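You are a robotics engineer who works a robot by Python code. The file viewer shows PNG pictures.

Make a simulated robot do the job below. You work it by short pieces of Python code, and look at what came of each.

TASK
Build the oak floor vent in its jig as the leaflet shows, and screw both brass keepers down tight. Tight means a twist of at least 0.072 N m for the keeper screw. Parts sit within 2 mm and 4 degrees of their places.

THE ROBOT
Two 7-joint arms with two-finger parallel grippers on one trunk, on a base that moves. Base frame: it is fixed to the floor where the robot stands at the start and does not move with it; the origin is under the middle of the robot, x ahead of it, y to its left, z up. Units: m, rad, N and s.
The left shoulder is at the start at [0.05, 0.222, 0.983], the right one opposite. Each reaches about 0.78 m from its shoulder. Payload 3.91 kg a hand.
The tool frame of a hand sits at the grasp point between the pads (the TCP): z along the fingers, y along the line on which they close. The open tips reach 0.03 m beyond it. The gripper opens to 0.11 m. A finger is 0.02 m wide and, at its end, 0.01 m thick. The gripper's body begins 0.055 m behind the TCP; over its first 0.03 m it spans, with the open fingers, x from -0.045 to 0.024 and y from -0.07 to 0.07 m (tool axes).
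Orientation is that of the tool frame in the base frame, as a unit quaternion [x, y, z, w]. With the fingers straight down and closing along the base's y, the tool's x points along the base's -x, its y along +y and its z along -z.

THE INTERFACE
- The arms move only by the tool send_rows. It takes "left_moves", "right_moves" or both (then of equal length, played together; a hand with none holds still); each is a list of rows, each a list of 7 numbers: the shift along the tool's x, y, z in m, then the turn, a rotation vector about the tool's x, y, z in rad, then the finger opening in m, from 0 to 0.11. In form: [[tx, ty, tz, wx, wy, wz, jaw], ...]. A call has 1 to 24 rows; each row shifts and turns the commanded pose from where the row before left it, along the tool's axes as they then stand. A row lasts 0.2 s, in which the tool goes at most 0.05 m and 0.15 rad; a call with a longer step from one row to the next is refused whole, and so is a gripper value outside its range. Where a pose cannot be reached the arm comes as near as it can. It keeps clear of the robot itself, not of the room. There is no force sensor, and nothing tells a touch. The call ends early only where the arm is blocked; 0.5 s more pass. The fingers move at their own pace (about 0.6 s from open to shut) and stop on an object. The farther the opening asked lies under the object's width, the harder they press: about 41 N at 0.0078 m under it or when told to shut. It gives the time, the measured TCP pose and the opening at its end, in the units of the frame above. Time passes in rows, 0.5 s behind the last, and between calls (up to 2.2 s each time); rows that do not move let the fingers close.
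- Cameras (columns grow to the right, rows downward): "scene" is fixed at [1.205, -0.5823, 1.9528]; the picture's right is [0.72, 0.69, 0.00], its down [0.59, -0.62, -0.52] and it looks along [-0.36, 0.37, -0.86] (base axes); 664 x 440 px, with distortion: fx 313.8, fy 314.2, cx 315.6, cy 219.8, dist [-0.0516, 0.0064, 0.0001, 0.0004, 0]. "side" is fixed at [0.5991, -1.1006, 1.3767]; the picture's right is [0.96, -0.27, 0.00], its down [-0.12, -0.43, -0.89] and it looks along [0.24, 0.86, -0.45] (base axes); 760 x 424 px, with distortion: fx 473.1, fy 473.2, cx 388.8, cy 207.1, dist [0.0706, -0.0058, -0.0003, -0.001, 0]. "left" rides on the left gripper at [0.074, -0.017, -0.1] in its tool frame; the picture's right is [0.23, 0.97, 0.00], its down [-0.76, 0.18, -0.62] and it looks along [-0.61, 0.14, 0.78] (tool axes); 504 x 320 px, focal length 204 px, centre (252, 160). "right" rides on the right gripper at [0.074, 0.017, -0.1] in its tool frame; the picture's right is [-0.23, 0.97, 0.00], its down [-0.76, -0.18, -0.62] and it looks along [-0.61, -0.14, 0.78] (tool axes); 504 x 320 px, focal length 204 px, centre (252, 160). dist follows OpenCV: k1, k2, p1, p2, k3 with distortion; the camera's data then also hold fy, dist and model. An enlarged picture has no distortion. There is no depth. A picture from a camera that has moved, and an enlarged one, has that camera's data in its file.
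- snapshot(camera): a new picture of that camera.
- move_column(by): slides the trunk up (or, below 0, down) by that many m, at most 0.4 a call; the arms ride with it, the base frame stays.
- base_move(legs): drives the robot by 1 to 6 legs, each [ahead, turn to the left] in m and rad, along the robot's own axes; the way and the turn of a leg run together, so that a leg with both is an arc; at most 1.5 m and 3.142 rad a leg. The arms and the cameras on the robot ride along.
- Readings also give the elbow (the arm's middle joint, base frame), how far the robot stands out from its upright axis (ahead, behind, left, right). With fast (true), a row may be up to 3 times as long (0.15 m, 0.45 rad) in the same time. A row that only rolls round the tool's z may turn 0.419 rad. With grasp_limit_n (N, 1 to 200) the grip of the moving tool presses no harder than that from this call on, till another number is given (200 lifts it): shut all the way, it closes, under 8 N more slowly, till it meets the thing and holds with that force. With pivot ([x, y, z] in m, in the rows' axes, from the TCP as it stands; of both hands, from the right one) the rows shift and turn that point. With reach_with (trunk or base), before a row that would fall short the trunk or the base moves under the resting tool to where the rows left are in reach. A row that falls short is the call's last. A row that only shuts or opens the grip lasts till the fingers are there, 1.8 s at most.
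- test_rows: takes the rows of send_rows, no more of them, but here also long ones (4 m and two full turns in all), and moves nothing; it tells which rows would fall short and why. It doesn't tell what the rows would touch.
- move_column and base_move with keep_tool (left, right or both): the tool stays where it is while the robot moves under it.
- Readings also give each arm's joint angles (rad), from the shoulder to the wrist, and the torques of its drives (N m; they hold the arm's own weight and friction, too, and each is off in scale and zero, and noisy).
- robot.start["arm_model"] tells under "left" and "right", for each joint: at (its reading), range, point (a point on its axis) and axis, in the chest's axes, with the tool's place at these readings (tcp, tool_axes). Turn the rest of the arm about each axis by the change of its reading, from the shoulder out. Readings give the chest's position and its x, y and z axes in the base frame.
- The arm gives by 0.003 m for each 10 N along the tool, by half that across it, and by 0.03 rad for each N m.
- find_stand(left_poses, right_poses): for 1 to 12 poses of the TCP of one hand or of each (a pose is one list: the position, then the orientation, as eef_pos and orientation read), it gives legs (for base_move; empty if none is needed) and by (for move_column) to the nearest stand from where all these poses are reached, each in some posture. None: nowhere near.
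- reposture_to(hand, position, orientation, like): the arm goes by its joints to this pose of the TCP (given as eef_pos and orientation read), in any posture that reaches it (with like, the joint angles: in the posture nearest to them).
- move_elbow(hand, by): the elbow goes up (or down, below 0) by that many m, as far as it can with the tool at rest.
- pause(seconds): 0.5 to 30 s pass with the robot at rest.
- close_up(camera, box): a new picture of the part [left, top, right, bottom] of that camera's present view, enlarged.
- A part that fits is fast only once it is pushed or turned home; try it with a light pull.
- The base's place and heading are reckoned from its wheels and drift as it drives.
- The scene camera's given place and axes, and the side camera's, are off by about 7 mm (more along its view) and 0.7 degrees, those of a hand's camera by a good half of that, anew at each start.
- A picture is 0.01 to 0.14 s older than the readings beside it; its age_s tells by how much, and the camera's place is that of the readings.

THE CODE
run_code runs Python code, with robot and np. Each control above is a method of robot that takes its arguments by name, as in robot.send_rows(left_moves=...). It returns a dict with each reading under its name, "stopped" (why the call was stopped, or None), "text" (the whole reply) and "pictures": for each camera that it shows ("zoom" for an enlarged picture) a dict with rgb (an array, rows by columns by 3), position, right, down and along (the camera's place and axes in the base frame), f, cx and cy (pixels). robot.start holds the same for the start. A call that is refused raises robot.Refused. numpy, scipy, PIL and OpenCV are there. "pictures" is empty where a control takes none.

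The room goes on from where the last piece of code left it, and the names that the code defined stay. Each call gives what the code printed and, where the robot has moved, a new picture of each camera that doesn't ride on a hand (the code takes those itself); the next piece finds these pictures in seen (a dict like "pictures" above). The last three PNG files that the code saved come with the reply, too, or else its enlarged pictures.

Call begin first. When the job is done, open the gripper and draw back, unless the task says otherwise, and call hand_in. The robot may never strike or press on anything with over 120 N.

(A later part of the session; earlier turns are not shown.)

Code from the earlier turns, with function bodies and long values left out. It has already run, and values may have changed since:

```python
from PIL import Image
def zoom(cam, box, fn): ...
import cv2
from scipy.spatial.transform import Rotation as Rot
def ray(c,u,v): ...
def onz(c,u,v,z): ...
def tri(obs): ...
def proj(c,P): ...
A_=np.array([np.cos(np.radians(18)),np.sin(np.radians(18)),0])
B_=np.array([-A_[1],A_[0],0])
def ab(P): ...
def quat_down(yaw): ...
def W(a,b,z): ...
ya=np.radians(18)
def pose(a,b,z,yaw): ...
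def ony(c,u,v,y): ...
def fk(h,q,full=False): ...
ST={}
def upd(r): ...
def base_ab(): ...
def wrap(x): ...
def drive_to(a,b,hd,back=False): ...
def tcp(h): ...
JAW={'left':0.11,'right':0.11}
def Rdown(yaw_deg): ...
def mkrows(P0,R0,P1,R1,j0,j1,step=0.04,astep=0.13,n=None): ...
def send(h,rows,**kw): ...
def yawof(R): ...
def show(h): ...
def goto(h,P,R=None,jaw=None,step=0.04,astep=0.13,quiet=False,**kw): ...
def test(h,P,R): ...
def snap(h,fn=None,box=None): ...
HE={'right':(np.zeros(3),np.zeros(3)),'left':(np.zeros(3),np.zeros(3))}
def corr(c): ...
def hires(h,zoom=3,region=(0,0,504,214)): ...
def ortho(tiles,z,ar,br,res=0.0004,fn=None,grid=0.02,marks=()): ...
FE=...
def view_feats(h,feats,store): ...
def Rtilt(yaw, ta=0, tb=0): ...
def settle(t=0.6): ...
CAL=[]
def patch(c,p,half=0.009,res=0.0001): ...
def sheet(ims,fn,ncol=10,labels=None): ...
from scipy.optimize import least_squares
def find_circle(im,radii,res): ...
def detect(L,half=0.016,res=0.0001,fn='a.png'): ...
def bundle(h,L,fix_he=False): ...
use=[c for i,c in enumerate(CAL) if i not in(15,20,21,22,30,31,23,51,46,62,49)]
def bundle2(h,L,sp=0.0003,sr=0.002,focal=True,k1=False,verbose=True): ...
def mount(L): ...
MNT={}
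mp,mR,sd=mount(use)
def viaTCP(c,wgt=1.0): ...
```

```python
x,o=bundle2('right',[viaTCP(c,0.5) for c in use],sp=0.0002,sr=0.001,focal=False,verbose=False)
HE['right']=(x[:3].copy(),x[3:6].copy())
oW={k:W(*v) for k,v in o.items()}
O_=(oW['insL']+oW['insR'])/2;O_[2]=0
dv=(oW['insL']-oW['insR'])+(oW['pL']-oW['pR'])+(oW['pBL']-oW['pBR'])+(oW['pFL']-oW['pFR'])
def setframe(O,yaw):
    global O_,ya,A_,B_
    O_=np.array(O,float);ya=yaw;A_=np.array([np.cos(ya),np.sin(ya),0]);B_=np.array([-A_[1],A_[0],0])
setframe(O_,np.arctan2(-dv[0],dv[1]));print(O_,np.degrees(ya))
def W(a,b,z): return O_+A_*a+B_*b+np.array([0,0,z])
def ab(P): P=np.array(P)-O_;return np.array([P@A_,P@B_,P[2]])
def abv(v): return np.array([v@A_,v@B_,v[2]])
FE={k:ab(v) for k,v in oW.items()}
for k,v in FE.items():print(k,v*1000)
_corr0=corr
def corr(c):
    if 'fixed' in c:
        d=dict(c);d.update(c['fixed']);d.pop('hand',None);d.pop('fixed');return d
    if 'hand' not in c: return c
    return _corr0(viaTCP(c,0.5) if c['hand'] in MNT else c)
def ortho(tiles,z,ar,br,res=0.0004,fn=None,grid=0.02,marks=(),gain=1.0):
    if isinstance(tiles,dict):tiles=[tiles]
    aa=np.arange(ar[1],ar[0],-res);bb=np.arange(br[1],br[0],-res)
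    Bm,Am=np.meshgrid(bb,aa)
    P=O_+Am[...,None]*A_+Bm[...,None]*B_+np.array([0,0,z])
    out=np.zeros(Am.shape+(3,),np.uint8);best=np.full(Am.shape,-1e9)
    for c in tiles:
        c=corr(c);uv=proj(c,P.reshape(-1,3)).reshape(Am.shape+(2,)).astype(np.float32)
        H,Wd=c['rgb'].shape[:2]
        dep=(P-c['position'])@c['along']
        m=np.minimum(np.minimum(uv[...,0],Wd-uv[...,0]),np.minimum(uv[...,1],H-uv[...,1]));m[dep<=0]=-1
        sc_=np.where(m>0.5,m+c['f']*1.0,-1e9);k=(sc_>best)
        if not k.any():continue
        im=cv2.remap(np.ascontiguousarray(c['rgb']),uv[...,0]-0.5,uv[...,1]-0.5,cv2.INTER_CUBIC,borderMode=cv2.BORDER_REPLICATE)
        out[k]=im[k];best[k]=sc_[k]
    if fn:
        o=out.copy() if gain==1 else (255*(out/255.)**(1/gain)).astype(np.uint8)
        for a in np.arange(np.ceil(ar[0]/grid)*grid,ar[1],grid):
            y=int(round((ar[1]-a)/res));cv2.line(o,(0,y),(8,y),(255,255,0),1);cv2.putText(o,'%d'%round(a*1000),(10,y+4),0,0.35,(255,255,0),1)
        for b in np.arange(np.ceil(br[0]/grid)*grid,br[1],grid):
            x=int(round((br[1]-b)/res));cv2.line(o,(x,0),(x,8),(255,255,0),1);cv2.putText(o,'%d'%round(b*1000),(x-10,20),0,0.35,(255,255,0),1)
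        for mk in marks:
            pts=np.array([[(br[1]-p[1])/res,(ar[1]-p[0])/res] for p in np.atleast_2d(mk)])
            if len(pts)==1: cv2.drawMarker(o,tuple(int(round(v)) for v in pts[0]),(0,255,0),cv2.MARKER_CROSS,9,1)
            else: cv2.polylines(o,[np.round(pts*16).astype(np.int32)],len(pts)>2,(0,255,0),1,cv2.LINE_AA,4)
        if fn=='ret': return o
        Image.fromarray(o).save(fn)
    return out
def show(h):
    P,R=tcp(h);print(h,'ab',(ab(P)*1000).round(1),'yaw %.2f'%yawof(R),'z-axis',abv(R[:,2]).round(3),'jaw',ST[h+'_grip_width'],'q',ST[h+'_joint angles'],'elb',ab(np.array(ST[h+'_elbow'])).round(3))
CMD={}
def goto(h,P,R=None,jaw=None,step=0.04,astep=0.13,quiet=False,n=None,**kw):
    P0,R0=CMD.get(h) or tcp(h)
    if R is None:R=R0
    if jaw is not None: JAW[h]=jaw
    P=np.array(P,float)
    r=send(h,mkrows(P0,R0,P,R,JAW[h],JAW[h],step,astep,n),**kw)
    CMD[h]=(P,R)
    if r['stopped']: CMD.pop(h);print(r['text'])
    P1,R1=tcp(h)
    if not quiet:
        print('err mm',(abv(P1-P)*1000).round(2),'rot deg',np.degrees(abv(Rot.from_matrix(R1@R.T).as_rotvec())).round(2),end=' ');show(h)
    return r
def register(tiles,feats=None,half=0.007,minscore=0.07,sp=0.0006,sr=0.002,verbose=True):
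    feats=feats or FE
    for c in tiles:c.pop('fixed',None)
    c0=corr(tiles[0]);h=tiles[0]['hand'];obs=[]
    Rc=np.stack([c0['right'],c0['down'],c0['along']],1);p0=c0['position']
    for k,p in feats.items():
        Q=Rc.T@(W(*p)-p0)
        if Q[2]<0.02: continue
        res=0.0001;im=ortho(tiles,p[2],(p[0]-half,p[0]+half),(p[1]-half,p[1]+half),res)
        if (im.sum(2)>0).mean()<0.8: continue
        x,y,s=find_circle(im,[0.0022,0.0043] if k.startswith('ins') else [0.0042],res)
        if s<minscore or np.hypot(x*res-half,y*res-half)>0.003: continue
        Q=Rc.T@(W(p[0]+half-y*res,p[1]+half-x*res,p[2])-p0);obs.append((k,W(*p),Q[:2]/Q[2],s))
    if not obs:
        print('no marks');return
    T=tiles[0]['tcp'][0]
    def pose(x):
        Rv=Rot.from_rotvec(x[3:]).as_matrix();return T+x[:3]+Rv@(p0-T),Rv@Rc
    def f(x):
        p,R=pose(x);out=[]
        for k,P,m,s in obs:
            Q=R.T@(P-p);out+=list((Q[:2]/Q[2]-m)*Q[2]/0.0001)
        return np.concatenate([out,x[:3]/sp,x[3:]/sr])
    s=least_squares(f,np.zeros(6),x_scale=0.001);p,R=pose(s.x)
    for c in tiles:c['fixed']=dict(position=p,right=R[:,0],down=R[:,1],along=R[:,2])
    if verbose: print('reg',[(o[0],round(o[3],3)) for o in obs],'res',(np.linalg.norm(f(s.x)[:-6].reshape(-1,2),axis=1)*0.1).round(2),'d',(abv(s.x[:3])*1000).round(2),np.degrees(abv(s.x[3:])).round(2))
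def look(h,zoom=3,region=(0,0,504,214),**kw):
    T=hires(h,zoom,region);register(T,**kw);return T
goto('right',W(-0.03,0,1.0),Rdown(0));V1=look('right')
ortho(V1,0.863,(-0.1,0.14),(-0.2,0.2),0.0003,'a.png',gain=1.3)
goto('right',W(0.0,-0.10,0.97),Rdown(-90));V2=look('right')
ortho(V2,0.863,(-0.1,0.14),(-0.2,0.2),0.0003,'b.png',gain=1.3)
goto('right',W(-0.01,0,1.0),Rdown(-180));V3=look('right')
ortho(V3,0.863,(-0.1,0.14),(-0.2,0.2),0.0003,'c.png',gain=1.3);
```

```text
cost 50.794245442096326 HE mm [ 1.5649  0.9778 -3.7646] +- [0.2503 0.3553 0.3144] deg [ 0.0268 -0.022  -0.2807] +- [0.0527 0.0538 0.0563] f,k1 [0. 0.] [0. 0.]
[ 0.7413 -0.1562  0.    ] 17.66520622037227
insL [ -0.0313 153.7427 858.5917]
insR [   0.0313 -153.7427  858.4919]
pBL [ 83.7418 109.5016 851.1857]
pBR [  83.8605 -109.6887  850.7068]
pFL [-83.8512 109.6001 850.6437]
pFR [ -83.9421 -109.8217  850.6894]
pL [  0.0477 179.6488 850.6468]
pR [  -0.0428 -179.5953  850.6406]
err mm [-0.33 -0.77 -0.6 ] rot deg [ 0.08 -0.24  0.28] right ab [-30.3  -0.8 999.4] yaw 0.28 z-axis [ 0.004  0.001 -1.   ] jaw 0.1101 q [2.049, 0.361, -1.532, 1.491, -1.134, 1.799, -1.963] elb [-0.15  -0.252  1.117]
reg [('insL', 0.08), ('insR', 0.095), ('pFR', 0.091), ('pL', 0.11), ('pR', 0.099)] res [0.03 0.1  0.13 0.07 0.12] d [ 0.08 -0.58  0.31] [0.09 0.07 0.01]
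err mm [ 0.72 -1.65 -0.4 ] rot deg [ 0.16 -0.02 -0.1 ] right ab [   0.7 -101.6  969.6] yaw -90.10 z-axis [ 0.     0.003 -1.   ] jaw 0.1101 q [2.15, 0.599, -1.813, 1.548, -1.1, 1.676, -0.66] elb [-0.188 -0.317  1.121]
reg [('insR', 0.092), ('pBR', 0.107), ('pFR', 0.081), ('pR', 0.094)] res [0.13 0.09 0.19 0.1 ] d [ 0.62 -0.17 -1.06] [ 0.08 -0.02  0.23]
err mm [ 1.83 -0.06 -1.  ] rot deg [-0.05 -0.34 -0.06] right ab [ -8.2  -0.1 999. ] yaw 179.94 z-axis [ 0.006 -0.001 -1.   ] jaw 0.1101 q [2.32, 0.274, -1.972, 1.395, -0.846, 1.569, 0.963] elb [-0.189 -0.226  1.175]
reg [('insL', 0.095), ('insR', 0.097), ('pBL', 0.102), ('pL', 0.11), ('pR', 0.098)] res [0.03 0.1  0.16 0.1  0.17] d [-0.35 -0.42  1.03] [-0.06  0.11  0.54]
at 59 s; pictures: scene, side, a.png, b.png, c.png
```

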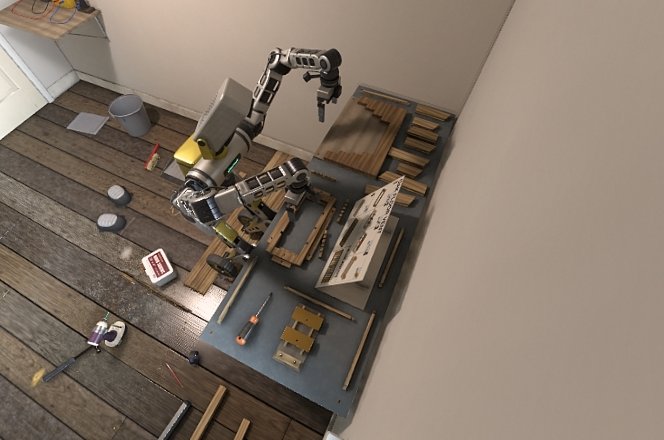

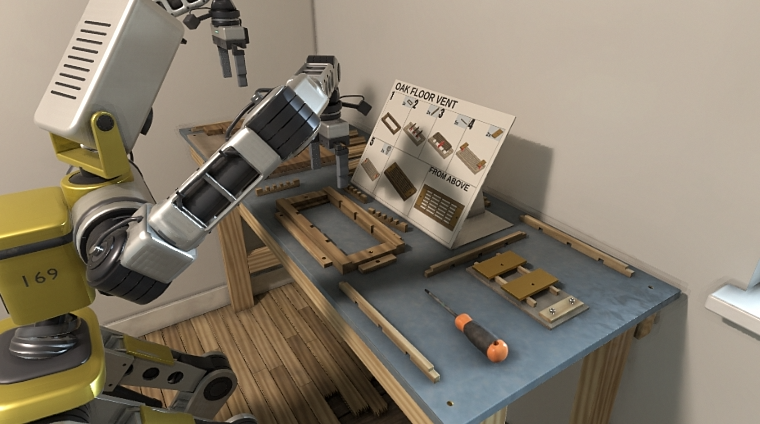

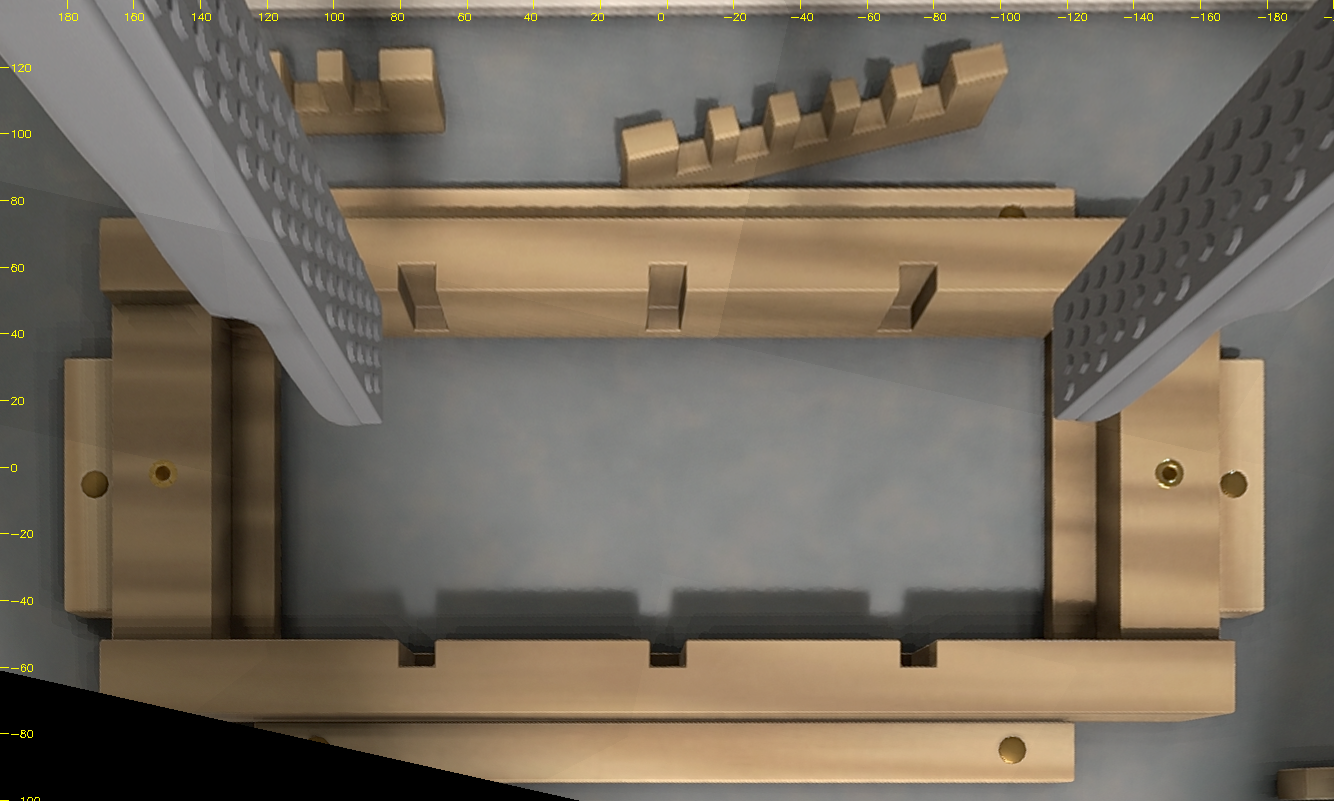

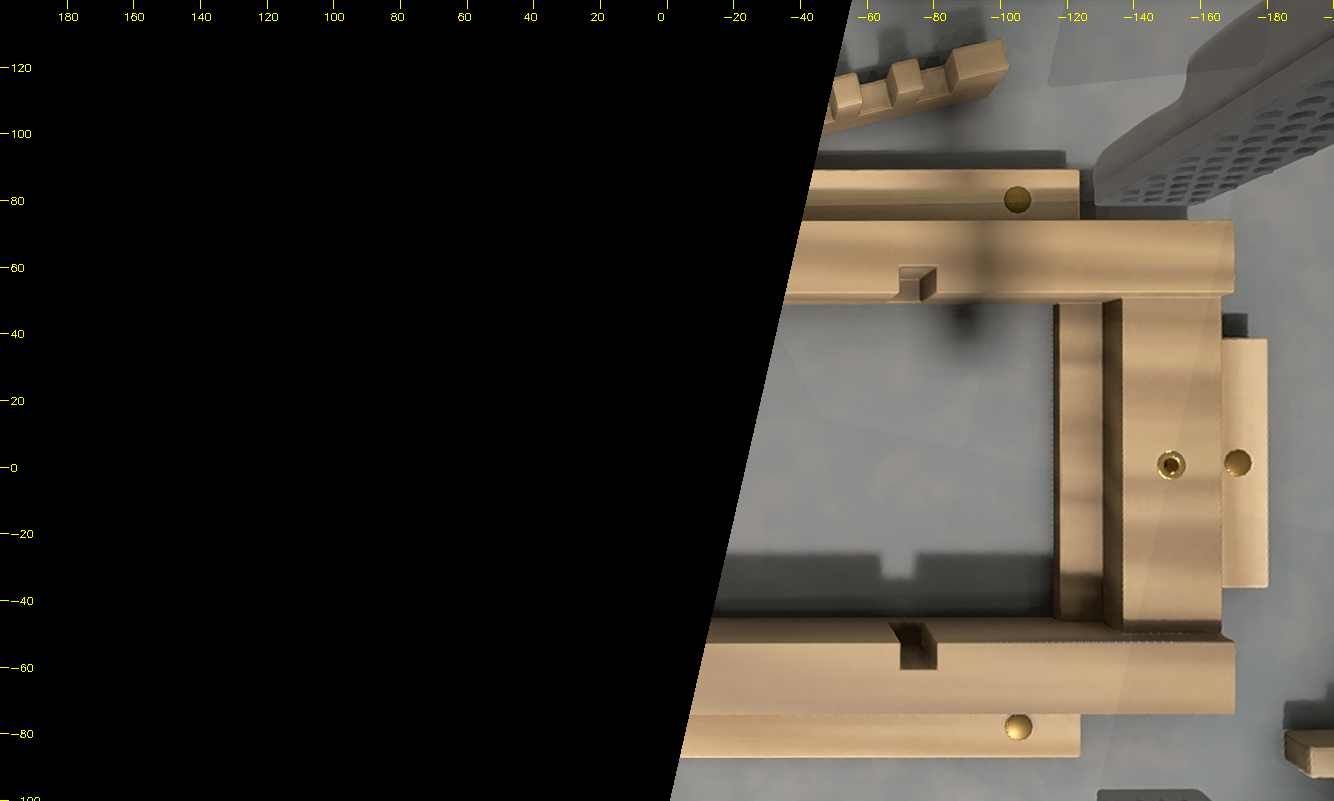

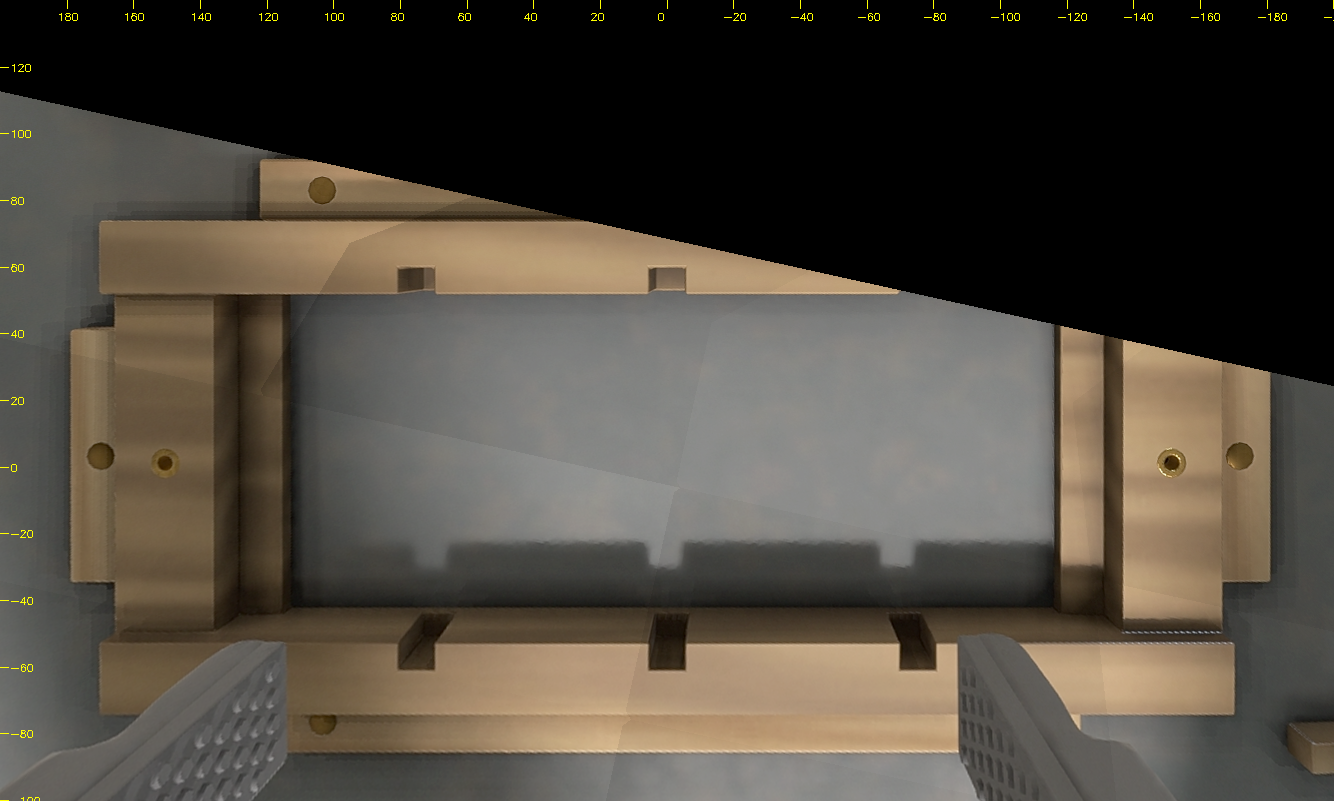

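```python
def campos(T): return ab(corr(T[0] if isinstance(T,list) else T)['position'])
def triab(obs):
    A=np.zeros((3,3));b=np.zeros(3);rs=[]
    for T,a_,b_,z in obs:
        p=campos(T);d=np.array([a_/1000,b_/1000,z])-p;d/=np.linalg.norm(d);M=np.eye(3)-np.outer(d,d);A+=M;b+=M@p;rs.append((p,M))
    X=np.linalg.solve(A,b);return (X*1000).round(2),[round(float(np.linalg.norm(M@(X-p)))*1000,2) for p,M in rs]
def px(x,y,ar=0.14,br=0.2,res=0.0003): return (ar-y*res)*1000,(br-x*res)*1000
for V in(V1,V2,V3):print(campos(V))
def T3(n,*o): print(n,triab([(V,*px(x,y),0.863) for V,x,y in o]))
T3('corner FR top',(V1,1235,712),(V2,1235,713),(V3,1234,714))
T3('notch R front',(V1,901,666),(V2,901,669),(V3,900,669))
T3('notch C front',(V1,650,666),(V3,649,669))
def drop(V,x,y,axis,val):
    p=campos(V);q=np.array([*px(x,y),863])/1000;t=(val/1000-p[axis])/(q[axis]-p[axis]);return ((p+t*(q-p))*1000).round(2)
print('table',drop(V1,667,337,0,52.3),drop(V3,667,607,0,-52.3))
print('notch bottom',drop(V1,664,331,0,52.3),drop(V3,667,614,0,-52.3))
print('ledge inner',drop(V1,1052,340,0,52.3),drop(V3,1060,612,0,-52.3),drop(V3,290,612,0,-52.3))
print('ledge outer',drop(V3,1104,612,0,-52.3),drop(V3,240,612,0,-52.3))
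print('end rail top inner',drop(V3,1123,631,0,-52.3),drop(V3,214,630,0,-52.3))
T3('cb3 corner',(V1,1002,44),(V2,1003,40))
T3('cb3 corner',(V1,951,53),(V2,952,50))
goto('right',W(0.09,0.09,0.96),Rdown(-45));V4=look('right')
ortho(V4,0.860,(0.06,0.16),(-0.12,0.2),0.00025,'a.png',gain=1.3)
goto('right',W(0.04,0.04,0.98),Rdown(0));V5=look('right')
ortho(V5,0.860,(0.06,0.16),(-0.12,0.2),0.00025,'b.png',gain=1.3);
```

```text
[-0.1046  0.0171  1.1022]
[ 0.0199 -0.0272  1.0718]
[ 0.0655 -0.0186  1.1031]
corner FR top (array([ -73.67, -169.85,  863.79]), [0.05, 0.16, 0.16])
notch R front (array([-60.08, -69.85, 864.35]), [0.05, 0.19, 0.15])
notch C front (array([-60.03,   5.12, 864.29]), [0.05, 0.05])
table [ 52.3   -1.71 840.67] [-52.3    1.66 840.25]
notch bottom [ 52.3   -0.5  843.91] [-52.3    1.27 845.28]
ledge inner [  52.3  -128.9   839.02] [ -52.3  -125.92  843.86] [-52.3  123.49 843.86]
ledge outer [ -52.3  -140.17  843.86] [-52.3  139.69 843.86]
end rail top inner [ -52.3  -139.99  856.73] [-52.3  140.25 856.08]
cb3 corner (array([ 129.36, -101.87,  860.35]), [0.03, 0.03])
cb3 corner (array([126.  , -86.15, 861.01]), [0.0, 0.0])
err mm [ 0.02 -0.22 -1.5 ] rot deg [ 0.26 -0.02  0.15] right ab [ 90.   89.8 958.5] yaw -44.85 z-axis [ 0.     0.004 -1.   ] jaw 0.1101 q [1.934, -0.244, -1.728, 0.44, -1.194, 1.782, -1.667] elb [-0.135 -0.074  1.081]
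reg [('insR', 0.088), ('pBL', 0.103), ('pBR', 0.111), ('pFR', 0.072)] res [0.17 0.08 0.03 0.17] d [ 0.24 -0.15  0.15] [0.12 0.08 0.02]
err mm [ 1.71 -0.43 -0.8 ] rot deg [ 0.29 -0.39  0.05] right ab [ 41.7  39.6 979.2] yaw 0.05 z-axis [ 0.007  0.005 -1.   ] jaw 0.1101 q [2.012, 0.122, -1.646, 1.073, -1.175, 1.752, -2.178] elb [-0.132 -0.181  1.11 ]
reg [('insL', 0.084), ('insR', 0.097), ('pBL', 0.099), ('pBR', 0.098), ('pR', 0.077)] res [0.11 0.1  0.12 0.09 0.15] d [-0.2  -0.33  0.45] [ 0.15 -0.04  0.09]
at 65 s; pictures: scene, side, a.png, b.png
```

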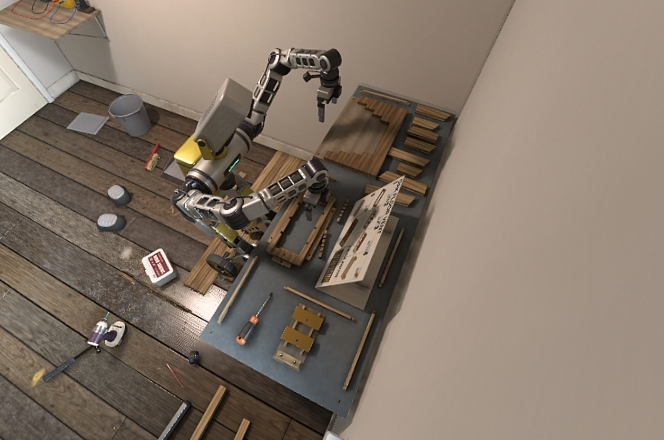

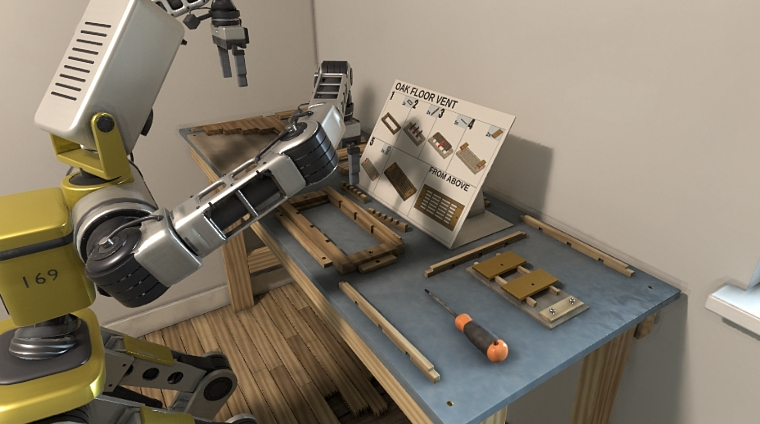

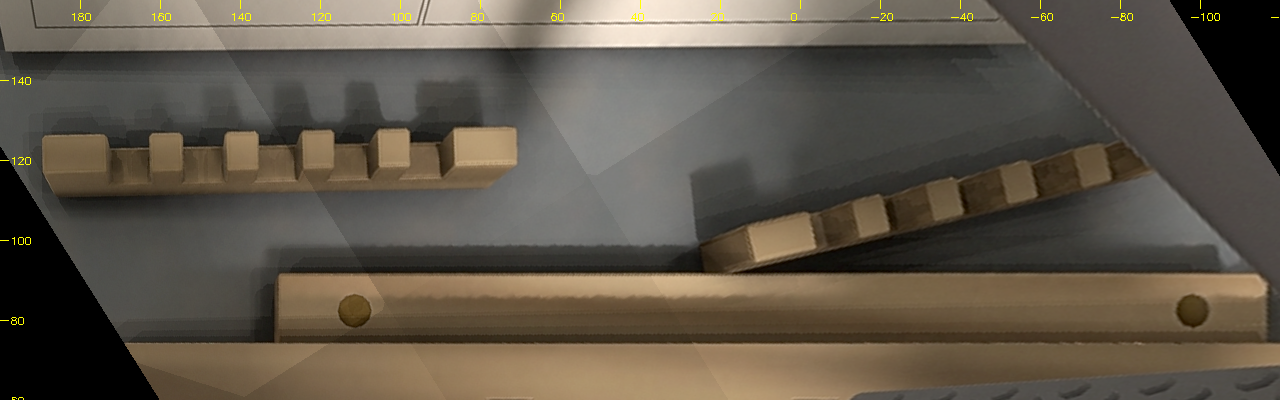

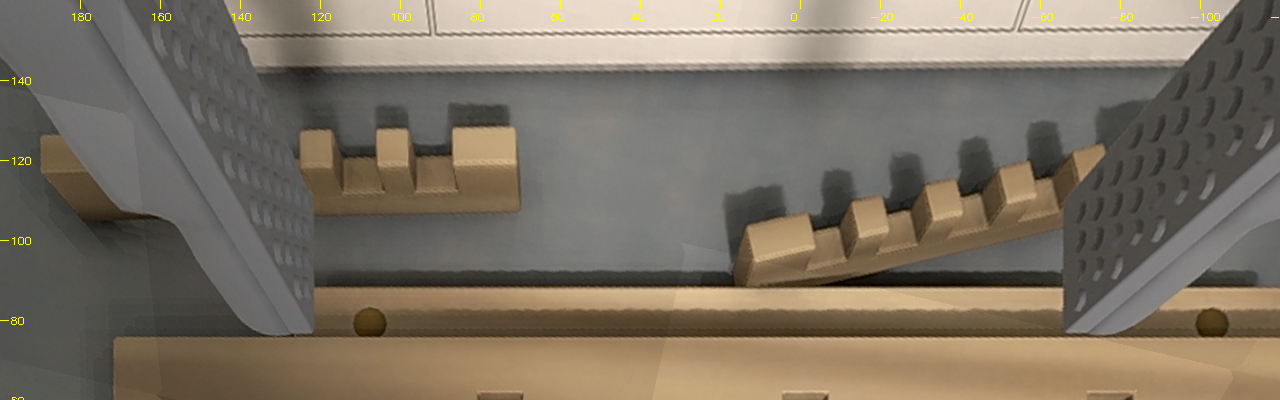

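```python
def base_ab():
    x,y,th=ST['robot x, y, heading'];p=ab(np.array([x,y,0]));return round(float(p[0]),4),round(float(p[1]),4),round(float(np.degrees(wrap(th-ya))),2)
print(base_ab());show('left')
print(test('left',W(-0.2,0.56,1.08),Rdown(30)))
goto('left',W(-0.2,0.56,1.08),Rdown(30))
goto('right',W(-0.11,0.0,1.0),Rdown(0))
def chestT(): return np.array(ST['chest position']),np.array(ST['chest axes']).T
def basemove(legs,**kw):
    r=upd(robot.base_move(legs=[[float(a),float(b)] for a,b in legs],**kw));CMD.clear();print('base',r['stopped'],base_ab());
    if r['stopped']:print(r['text'])
    return r
basemove([[0.10,0]]);settle()
def find_marks(T,half=0.012,minscore=0.07,feats=None):
    out={};c0=corr(T[0])
    for k,p in (feats or FE).items():
        if (W(*p)-c0['position'])@c0['along']<0.02: continue
        res=0.0001;im=ortho(T,p[2],(p[0]-half,p[0]+half),(p[1]-half,p[1]+half),res)
        if (im.sum(2)>0).mean()<0.6: continue
        x,y,s=find_circle(im,[0.0022,0.0043] if k.startswith('ins') else [0.0042],res)
        if s>minscore: out[k]=np.array([p[0]+half-y*res,p[1]+half-x*res])
    return out
def refit(Ts,half=0.012):
    X=[];Y=[]
    for T in Ts:
        for c in T:c.pop('fixed',None)
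        m=find_marks(T,half);print({k:((v-FE[k][:2])*1000).round(1) for k,v in m.items()})
        for k,v in m.items():X.append(FE[k][:2]);Y.append(v)
    X=np.array(X);Y=np.array(Y)
    def f(x): return (X@np.array([[np.cos(x[2]),np.sin(x[2])],[-np.sin(x[2]),np.cos(x[2])]])+x[:2]-Y).ravel()*1000
    s=least_squares(f,np.zeros(3),loss='soft_l1',f_scale=0.7,x_scale=0.001);print('shift mm',s.x[:2]*1000,'deg',np.degrees(s.x[2]))
    setframe(W(s.x[0],s.x[1],0),ya+s.x[2])
show('right')
V1=hires('right',2.5)
print({k:((v-FE[k][:2])*1000).round(1) for k,v in find_marks(V1).items()})
ortho(V1,0.864,(-0.1,0.14),(-0.2,0.2),0.0005,'a.png',gain=1.3);
```

```text
(-0.453, 0.0582, -0.48)
left ab [ -66.4  377.  1138.9] yaw -0.42 z-axis [-0.    -0.002 -1.   ] jaw 0.11 q [-0.283, 2.468, 0.703, 1.3, 2.386, -1.948, 0.353] elb [-0.315  0.457  1.207]
every row is in reach
err mm [-2.51  0.23 -0.2 ] rot deg [ 0.02 -0.23  0.13] left ab [-202.5  560.2 1079.8] yaw 30.13 z-axis [ 0.004  0.    -1.   ] jaw 0.11 q [0.457, 2.299, -0.192, 1.548, 2.243, -1.892, 0.382] elb [-0.467  0.508  1.166]
err mm [ 1.39 -0.4  -0.7 ] rot deg [ 0.29 -0.39  0.05] right ab [-108.6   -0.4  999.3] yaw 0.05 z-axis [ 0.007  0.005 -1.   ] jaw 0.1101 q [2.147, 0.454, -1.524, 1.81, -1.0, 1.719, -1.735] elb [-0.176 -0.278  1.134]
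base None (-0.3545, 0.0588, -0.36)
right ab [ -7.   -1.5 999.1] yaw -0.06 z-axis [ 0.007  0.003 -1.   ] jaw 0.1101 q [2.145, 0.452, -1.525, 1.805, -0.998, 1.721, -1.737] elb [-0.073 -0.279  1.132]
{'insL': array([ 1.6, -0.4]), 'insR': array([ 1.9, -0.9]), 'pFR': array([ 1.4, -0.3]), 'pL': array([ 1.5, -0.3]), 'pR': array([ 1.6, -0.8])}
at 70 s; pictures: scene, side, a.png
```

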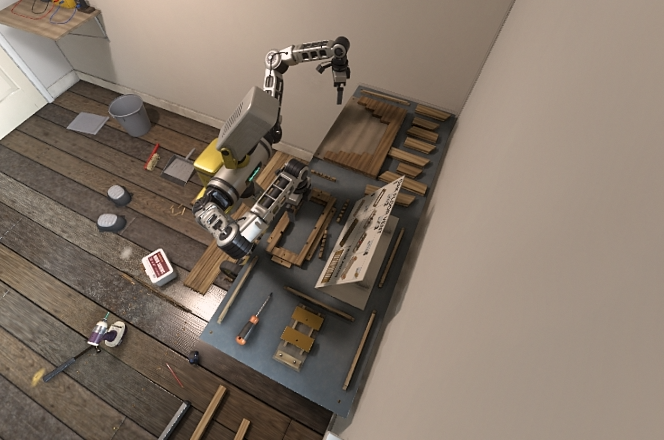

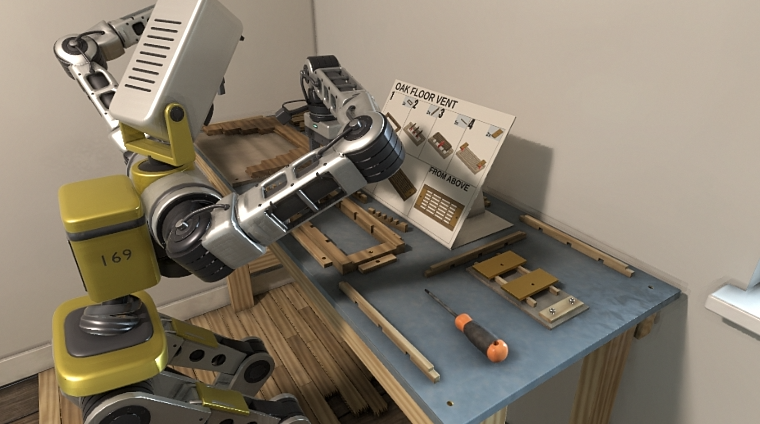

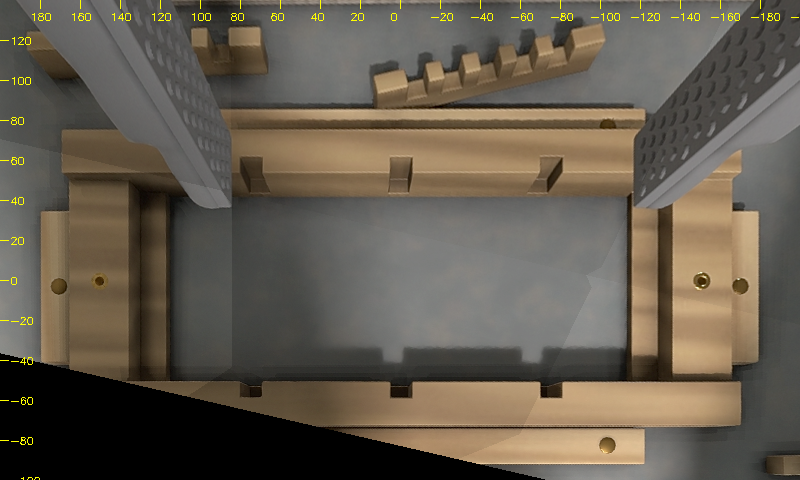

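```python
refit([V1])
for k in FE:
    FE[k]=np.array(FE[k])
FE['insL'][:]=[0,.15375,.8585];FE['insR'][:]=[0,-.15375,.8585];FE['pL'][:]=[0,.17962,.85065];FE['pR'][:]=[0,-.17962,.85065]
for k,(sa_,sb_) in dict(pBL=(1,1),pBR=(1,-1),pFL=(-1,1),pFR=(-1,-1)).items(): FE[k][:]=[sa_*.08385,sb_*.10965,.85065]
P,R=W(-0.03,0.255,0.96),Rdown(0);print(test('right',P,R))
goto('right',P,R,jaw=0.04);settle()
V=look('right',3)
ortho(V,0.860,(-0.13,0.05),(0.14,0.36),0.00025,'a.png',gain=1.3)
def fingerview(h,fn,box=(168,50,336,157)):
    c=snap(h,box=box);cc=_corr0(viaTCP(c,1.0));P,R=c['tcp'];im=c['rgb'].copy();im=cv2.resize(im,None,fx=2,fy=2,interpolation=cv2.INTER_CUBIC);j=ST[h+'_grip_width']/2
    for s in(1,-1):
        pts=np.array([[0.01,s*j,0],[0.01,s*j,0.03],[-0.01,s*j,0.03],[0.01,s*j,0.03],[0.01,s*(j+0.01),0.03]])
        uv=proj(cc,P+pts@R.T)*2-0.5;cv2.polylines(im,[np.round(uv*16).astype(np.int32)],False,(0,255,0),1,cv2.LINE_AA,4)
    Image.fromarray(im).save(fn);return c
fv=fingerview('right','b.png');snap('right','c.png');
```

```text
{'insL': array([ 1.6, -0.4]), 'insR': array([ 1.9, -0.9]), 'pFR': array([ 1.4, -0.3]), 'pL': array([ 1.5, -0.3]), 'pR': array([ 1.6, -0.8])}
shift mm [ 1.5783 -0.5212] deg 0.014487983567543949
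right hand would fall short: row 7 (row 7: the arm would meet the robot's body; short by 0.011 m and 0.0 rad; the last pose is in reach with the trunk moved by 0.05 m; with reach_with the robot looks for a place from which the rows are in reach)
err mm [-0.91 -9.43  2.1 ] rot deg [ 0.24  0.08 -0.19] right ab [-30.9 245.6 962.1] yaw -0.19 z-axis [-0.001  0.004 -1.   ] jaw 0.0398 q [2.108, -0.375, -1.55, 1.093, -1.042, 1.637, -1.655] elb [-0.068 -0.036  1.123]
reg [('pFL', 0.096), ('pL', 0.11)] res [0.01 0.04] d [ 1.08 -0.74  0.52] [-0.07 -0.09  0.04]
at 72 s; pictures: scene, side, a.png, b.png, c.png
```

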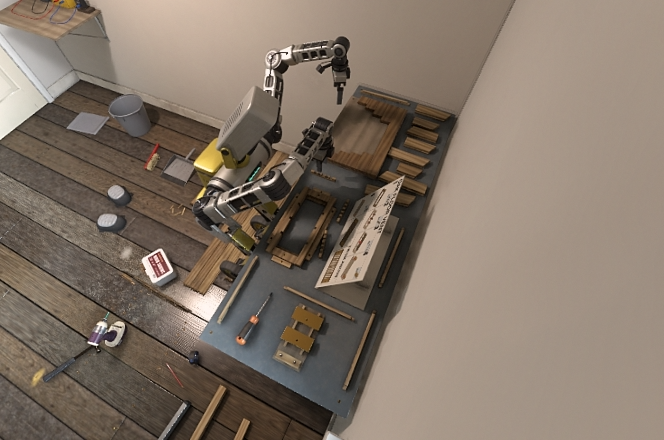

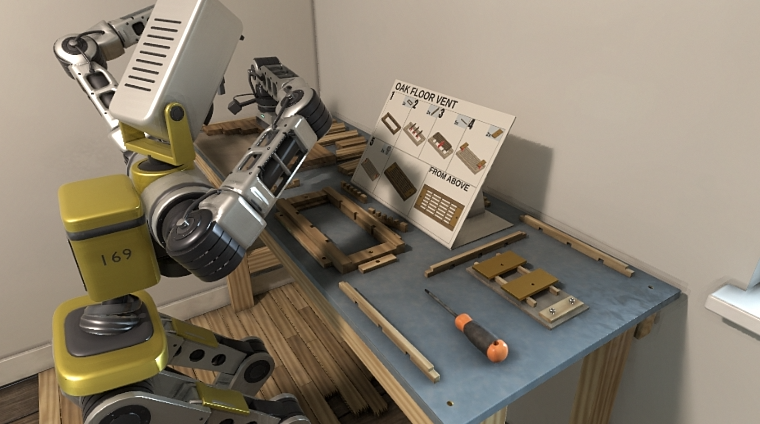

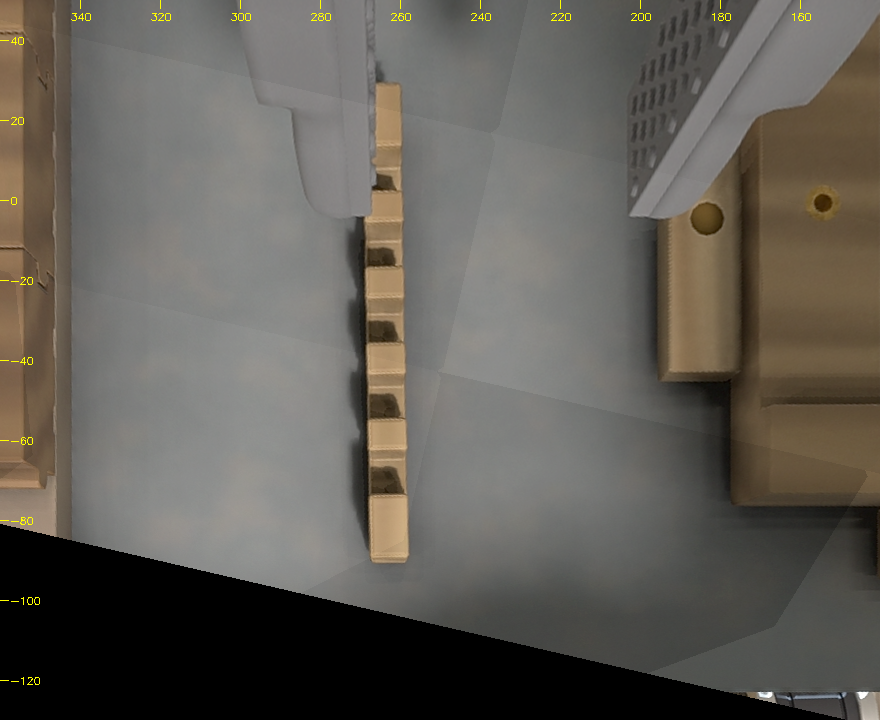

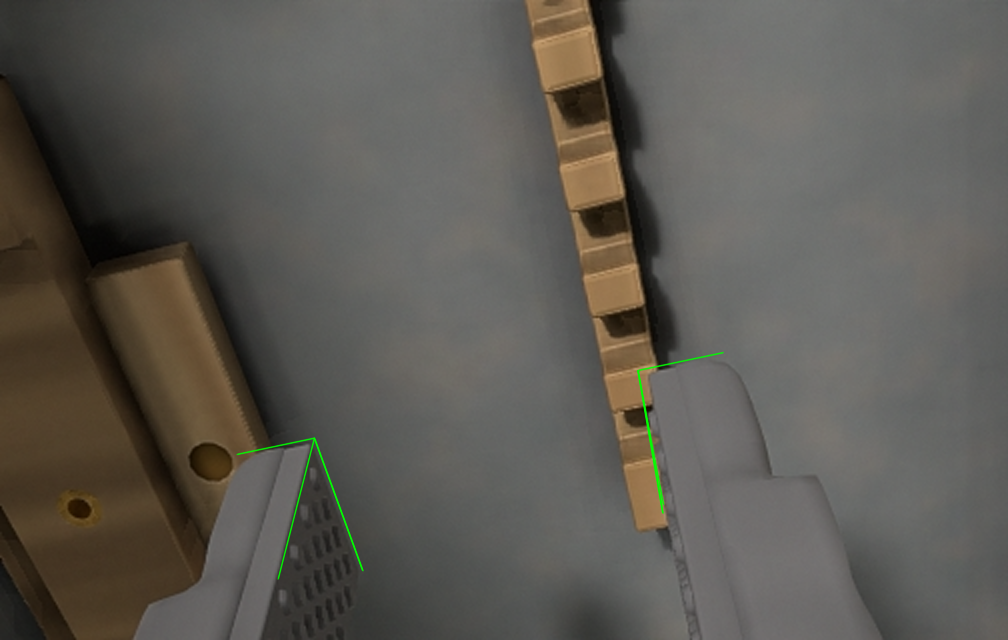

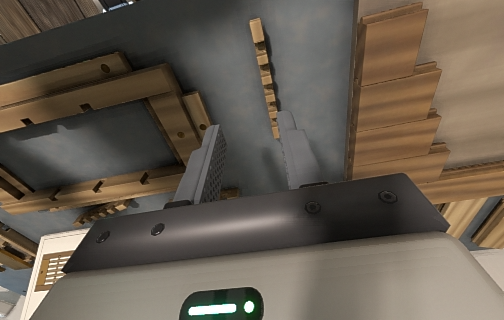

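```python
def column(by,**kw):
    r=upd(robot.move_column(by=float(by),**kw));CMD.clear();print('column',r['stopped'],ST['chest position']);return r
_goto0=goto
def goto(h,P,R=None,jaw=None,check=True,**kw):
    P0,R0=CMD.get(h) or tcp(h)
    if R is None:R=R0
    if check and (np.linalg.norm(np.array(P)-P0)>0.012 or np.linalg.norm(Rot.from_matrix(R0.T@R).as_rotvec())>0.05):
        t=test(h,P,R)
        if 'every row' not in t: raise RuntimeError(t)
    r=_goto0(h,P,R,jaw,**kw)
    if 'short' in r['text'] or r['stopped']:
        CMD.pop(h,None);raise RuntimeError(r['text'])
    return r
CMD.clear()
goto('right',W(-0.03,0.20,0.96),Rdown(0))
column(0.07)
print(test('right',W(-0.0305,0.2638,0.93),Rdown(0.8)))
print(test('right',W(-0.0305,0.2638,0.875),Rdown(0.8)))
```

```text
err mm [ 1.51 -1.49  0.3 ] rot deg [-0.15 -0.21 -0.07] right ab [-28.5 198.5 960.3] yaw -0.07 z-axis [ 0.004 -0.003 -1.   ] jaw 0.0398 q [2.098, -0.201, -1.55, 1.33, -1.051, 1.611, -1.602] elb [-0.057 -0.087  1.13 ]
column None [0.3888, -0.2068, 1.0525]
right hand would fall short: row 3 (row 3: joint 2 at its end (1 is at the shoulder); short by 0.003 m and 0.0 rad; no clear posture reaches the last pose from here; it does with the tool turned by [0.122, 0.227, 0.0] rad about the base axes; with reach_with the robot looks for a place from which the rows are in reach)
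right hand would fall short: row 5 (row 5: joint 2 at its end (1 is at the shoulder); short by 0.01 m and 0.0 rad; no clear posture reaches the last pose from here; it does with the tool turned by [0.122, 0.227, 0.0] rad about the base axes; with reach_with the robot looks for a place from which the rows are in reach)
at 74 s; pictures: scene, side
```

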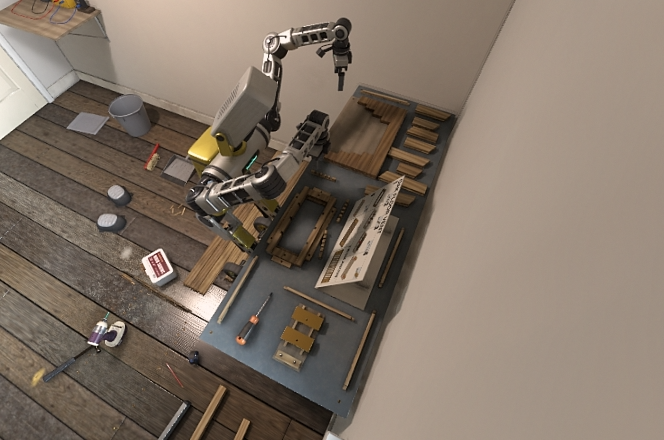

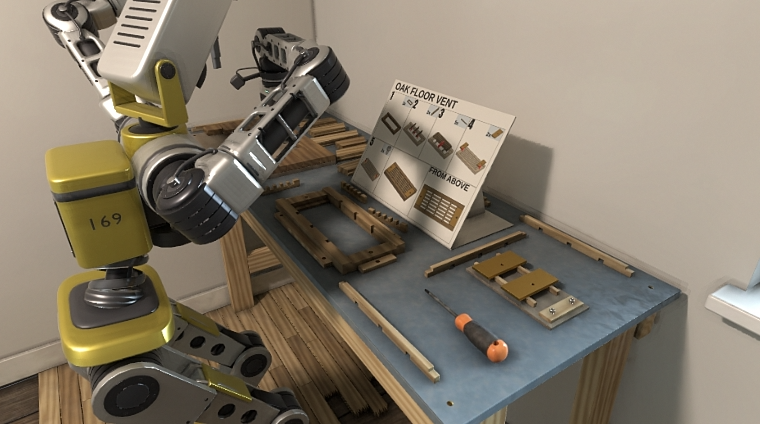

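```python
goto('right',W(-0.03,0.0,1.0),Rdown(-12))
basemove([[0,np.radians(12)]]);settle()
goto('right',W(-0.02,0.02,0.99),Rdown(0));settle()
V1=hires('right',2.5)
goto('right',W(0.0,0.10,0.97),Rdown(0));settle()
V2=hires('right',2.5)
refit([V1,V2])
print(test('right',W(-0.0305,0.2638,0.93),Rdown(0.8)))
print(test('right',W(-0.0305,0.2638,0.875),Rdown(0.8)))
```

```text
err mm [-0.59 -2.03  1.2 ] rot deg [0.14 0.08 0.17] right ab [ -30.6   -2.  1001.2] yaw -11.83 z-axis [-0.001  0.002 -1.   ] jaw 0.0398 q [2.101, 0.49, -1.635, 2.011, -1.065, 1.543, -1.445] elb [-0.071 -0.287  1.189]
base None (-0.3527, 0.0613, 11.31)
err mm [-0.35  0.22  1.8 ] rot deg [ 0.13  0.1  -0.07] right ab [-20.4  20.2 991.8] yaw -0.07 z-axis [-0.002  0.002 -1.   ] jaw 0.0398 q [2.084, 0.653, -1.642, 2.121, -1.096, 1.566, -1.492] elb [-0.014 -0.269  1.171]
err mm [-0.56 -0.55  1.7 ] rot deg [ 0.1  -0.13 -0.07] right ab [ -0.6  99.4 971.7] yaw -0.07 z-axis [ 0.002  0.002 -1.   ] jaw 0.0398 q [2.016, 0.379, -1.681, 1.892, -1.161, 1.501, -1.468] elb [ 0.01  -0.189  1.173]
{'insL': array([-0.6, -1.3]), 'insR': array([-2.5, -1.7]), 'pFR': array([-2.4, -1. ]), 'pL': array([-0.5, -1.2]), 'pR': array([-2.7, -1.9])}
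{'insL': array([-0.2, -1.1]), 'insR': array([-2.4, -1.6]), 'pFR': array([-2.3, -0.6]), 'pL': array([-0. , -1.1])}
shift mm [-1.4759 -1.3846] deg -0.3920577477198837
every row is in reach
every row is in reach
at 81 s; pictures: scene, side, 323_zoom.png, 324_zoom.png, 325_zoom.png
```

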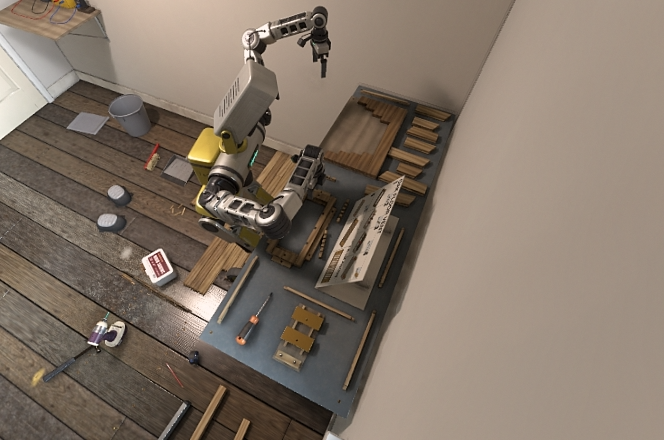

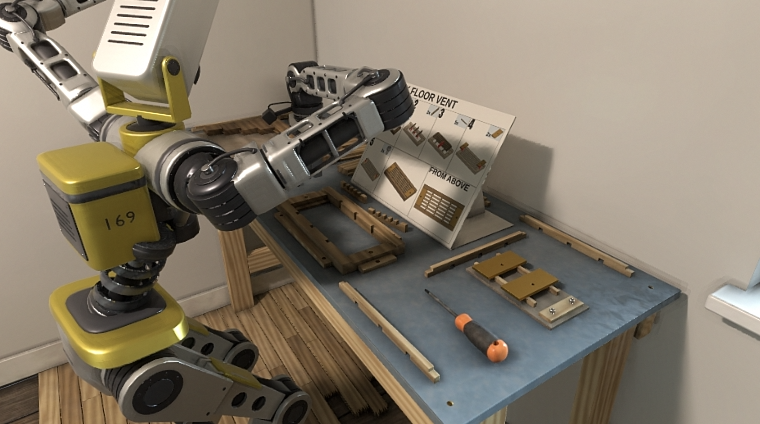

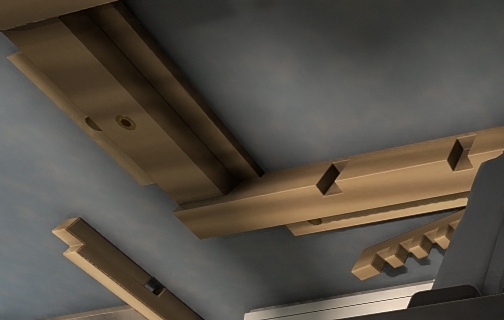

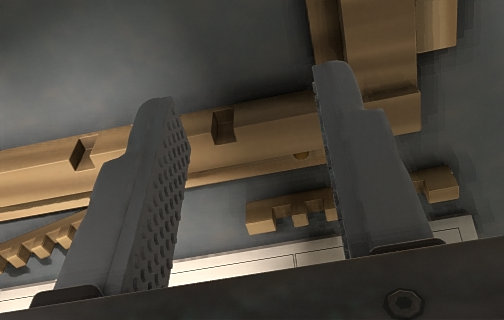

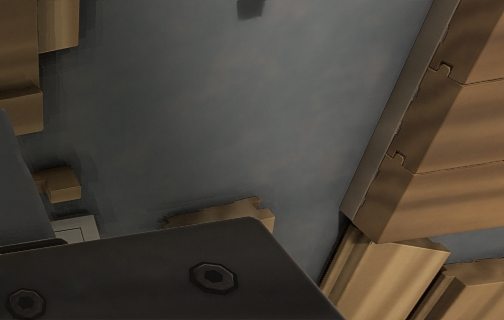

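```python
def truetcp(T):
    c=T[0] if isinstance(T,list) else T;h=c['hand'];cc=corr(c);mp,mR=MNT[h];dp,dr=HE[h]
    mR2=mR@Rot.from_rotvec(dr).as_matrix();mp2=mp+mR@dp
    R=np.stack([cc['right'],cc['down'],cc['along']],1)@mR2.T;return cc['position']-R@mp2,R
def showtrue(T):
    P,R=truetcp(T);print('true tcp',(ab(P)*1000).round(2),'tip',(ab(P+R[:,2]*0.03)*1000).round(2),'yaw %.2f'%yawof(R),'zaxis deg',np.degrees(abv(R[:,2])[:2]).round(2));return P,R
goto('right',W(-0.0305,0.2638,0.94),Rdown(0.8),jaw=0.03)
goto('right',W(-0.0305,0.2638,0.90),Rdown(0.8),step=0.02);settle()
V=look('right',3,(0,0,504,160));P,R=showtrue(V)
p=ab(P)
ortho(V,0.860,(-0.11,0.03),(0.2,0.32),0.0002,'a.png',gain=1.3,marks=[[(p[0]-0.06,p[1]),(p[0]+0.06,p[1])],[(p[0],p[1]-0.01),(p[0],p[1]+0.01)]]);
```

```text
err mm [-0.58 -0.42 -1.  ] rot deg [-0.03 -0.23 -0.14] right ab [-31.1 263.4 939. ] yaw 0.66 z-axis [ 0.004 -0.001 -1.   ] jaw 0.0297 q [1.925, -0.18, -1.686, 1.377, -1.196, 1.47, -1.435] elb [-0.004 -0.023  1.148]
err mm [ 1.18 -0.13  1.1 ] rot deg [ 0.21 -0.15 -0.03] right ab [-29.3 263.7 901.1] yaw 0.77 z-axis [ 0.003  0.004 -1.   ] jaw 0.0297 q [1.878, -0.19, -1.759, 1.4, -1.229, 1.386, -1.424] elb [-0.005 -0.017  1.132]
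reg [('pFL', 0.092)] res [0.01] d [-0.2   0.14 -0.18] [ 0.02  0.   -0.02]
true tcp [-29.08 263.61 900.74] tip [-28.96 263.7  870.74] yaw 0.74 zaxis deg [0.24 0.17]
at 84 s; pictures: scene, side, a.png
```

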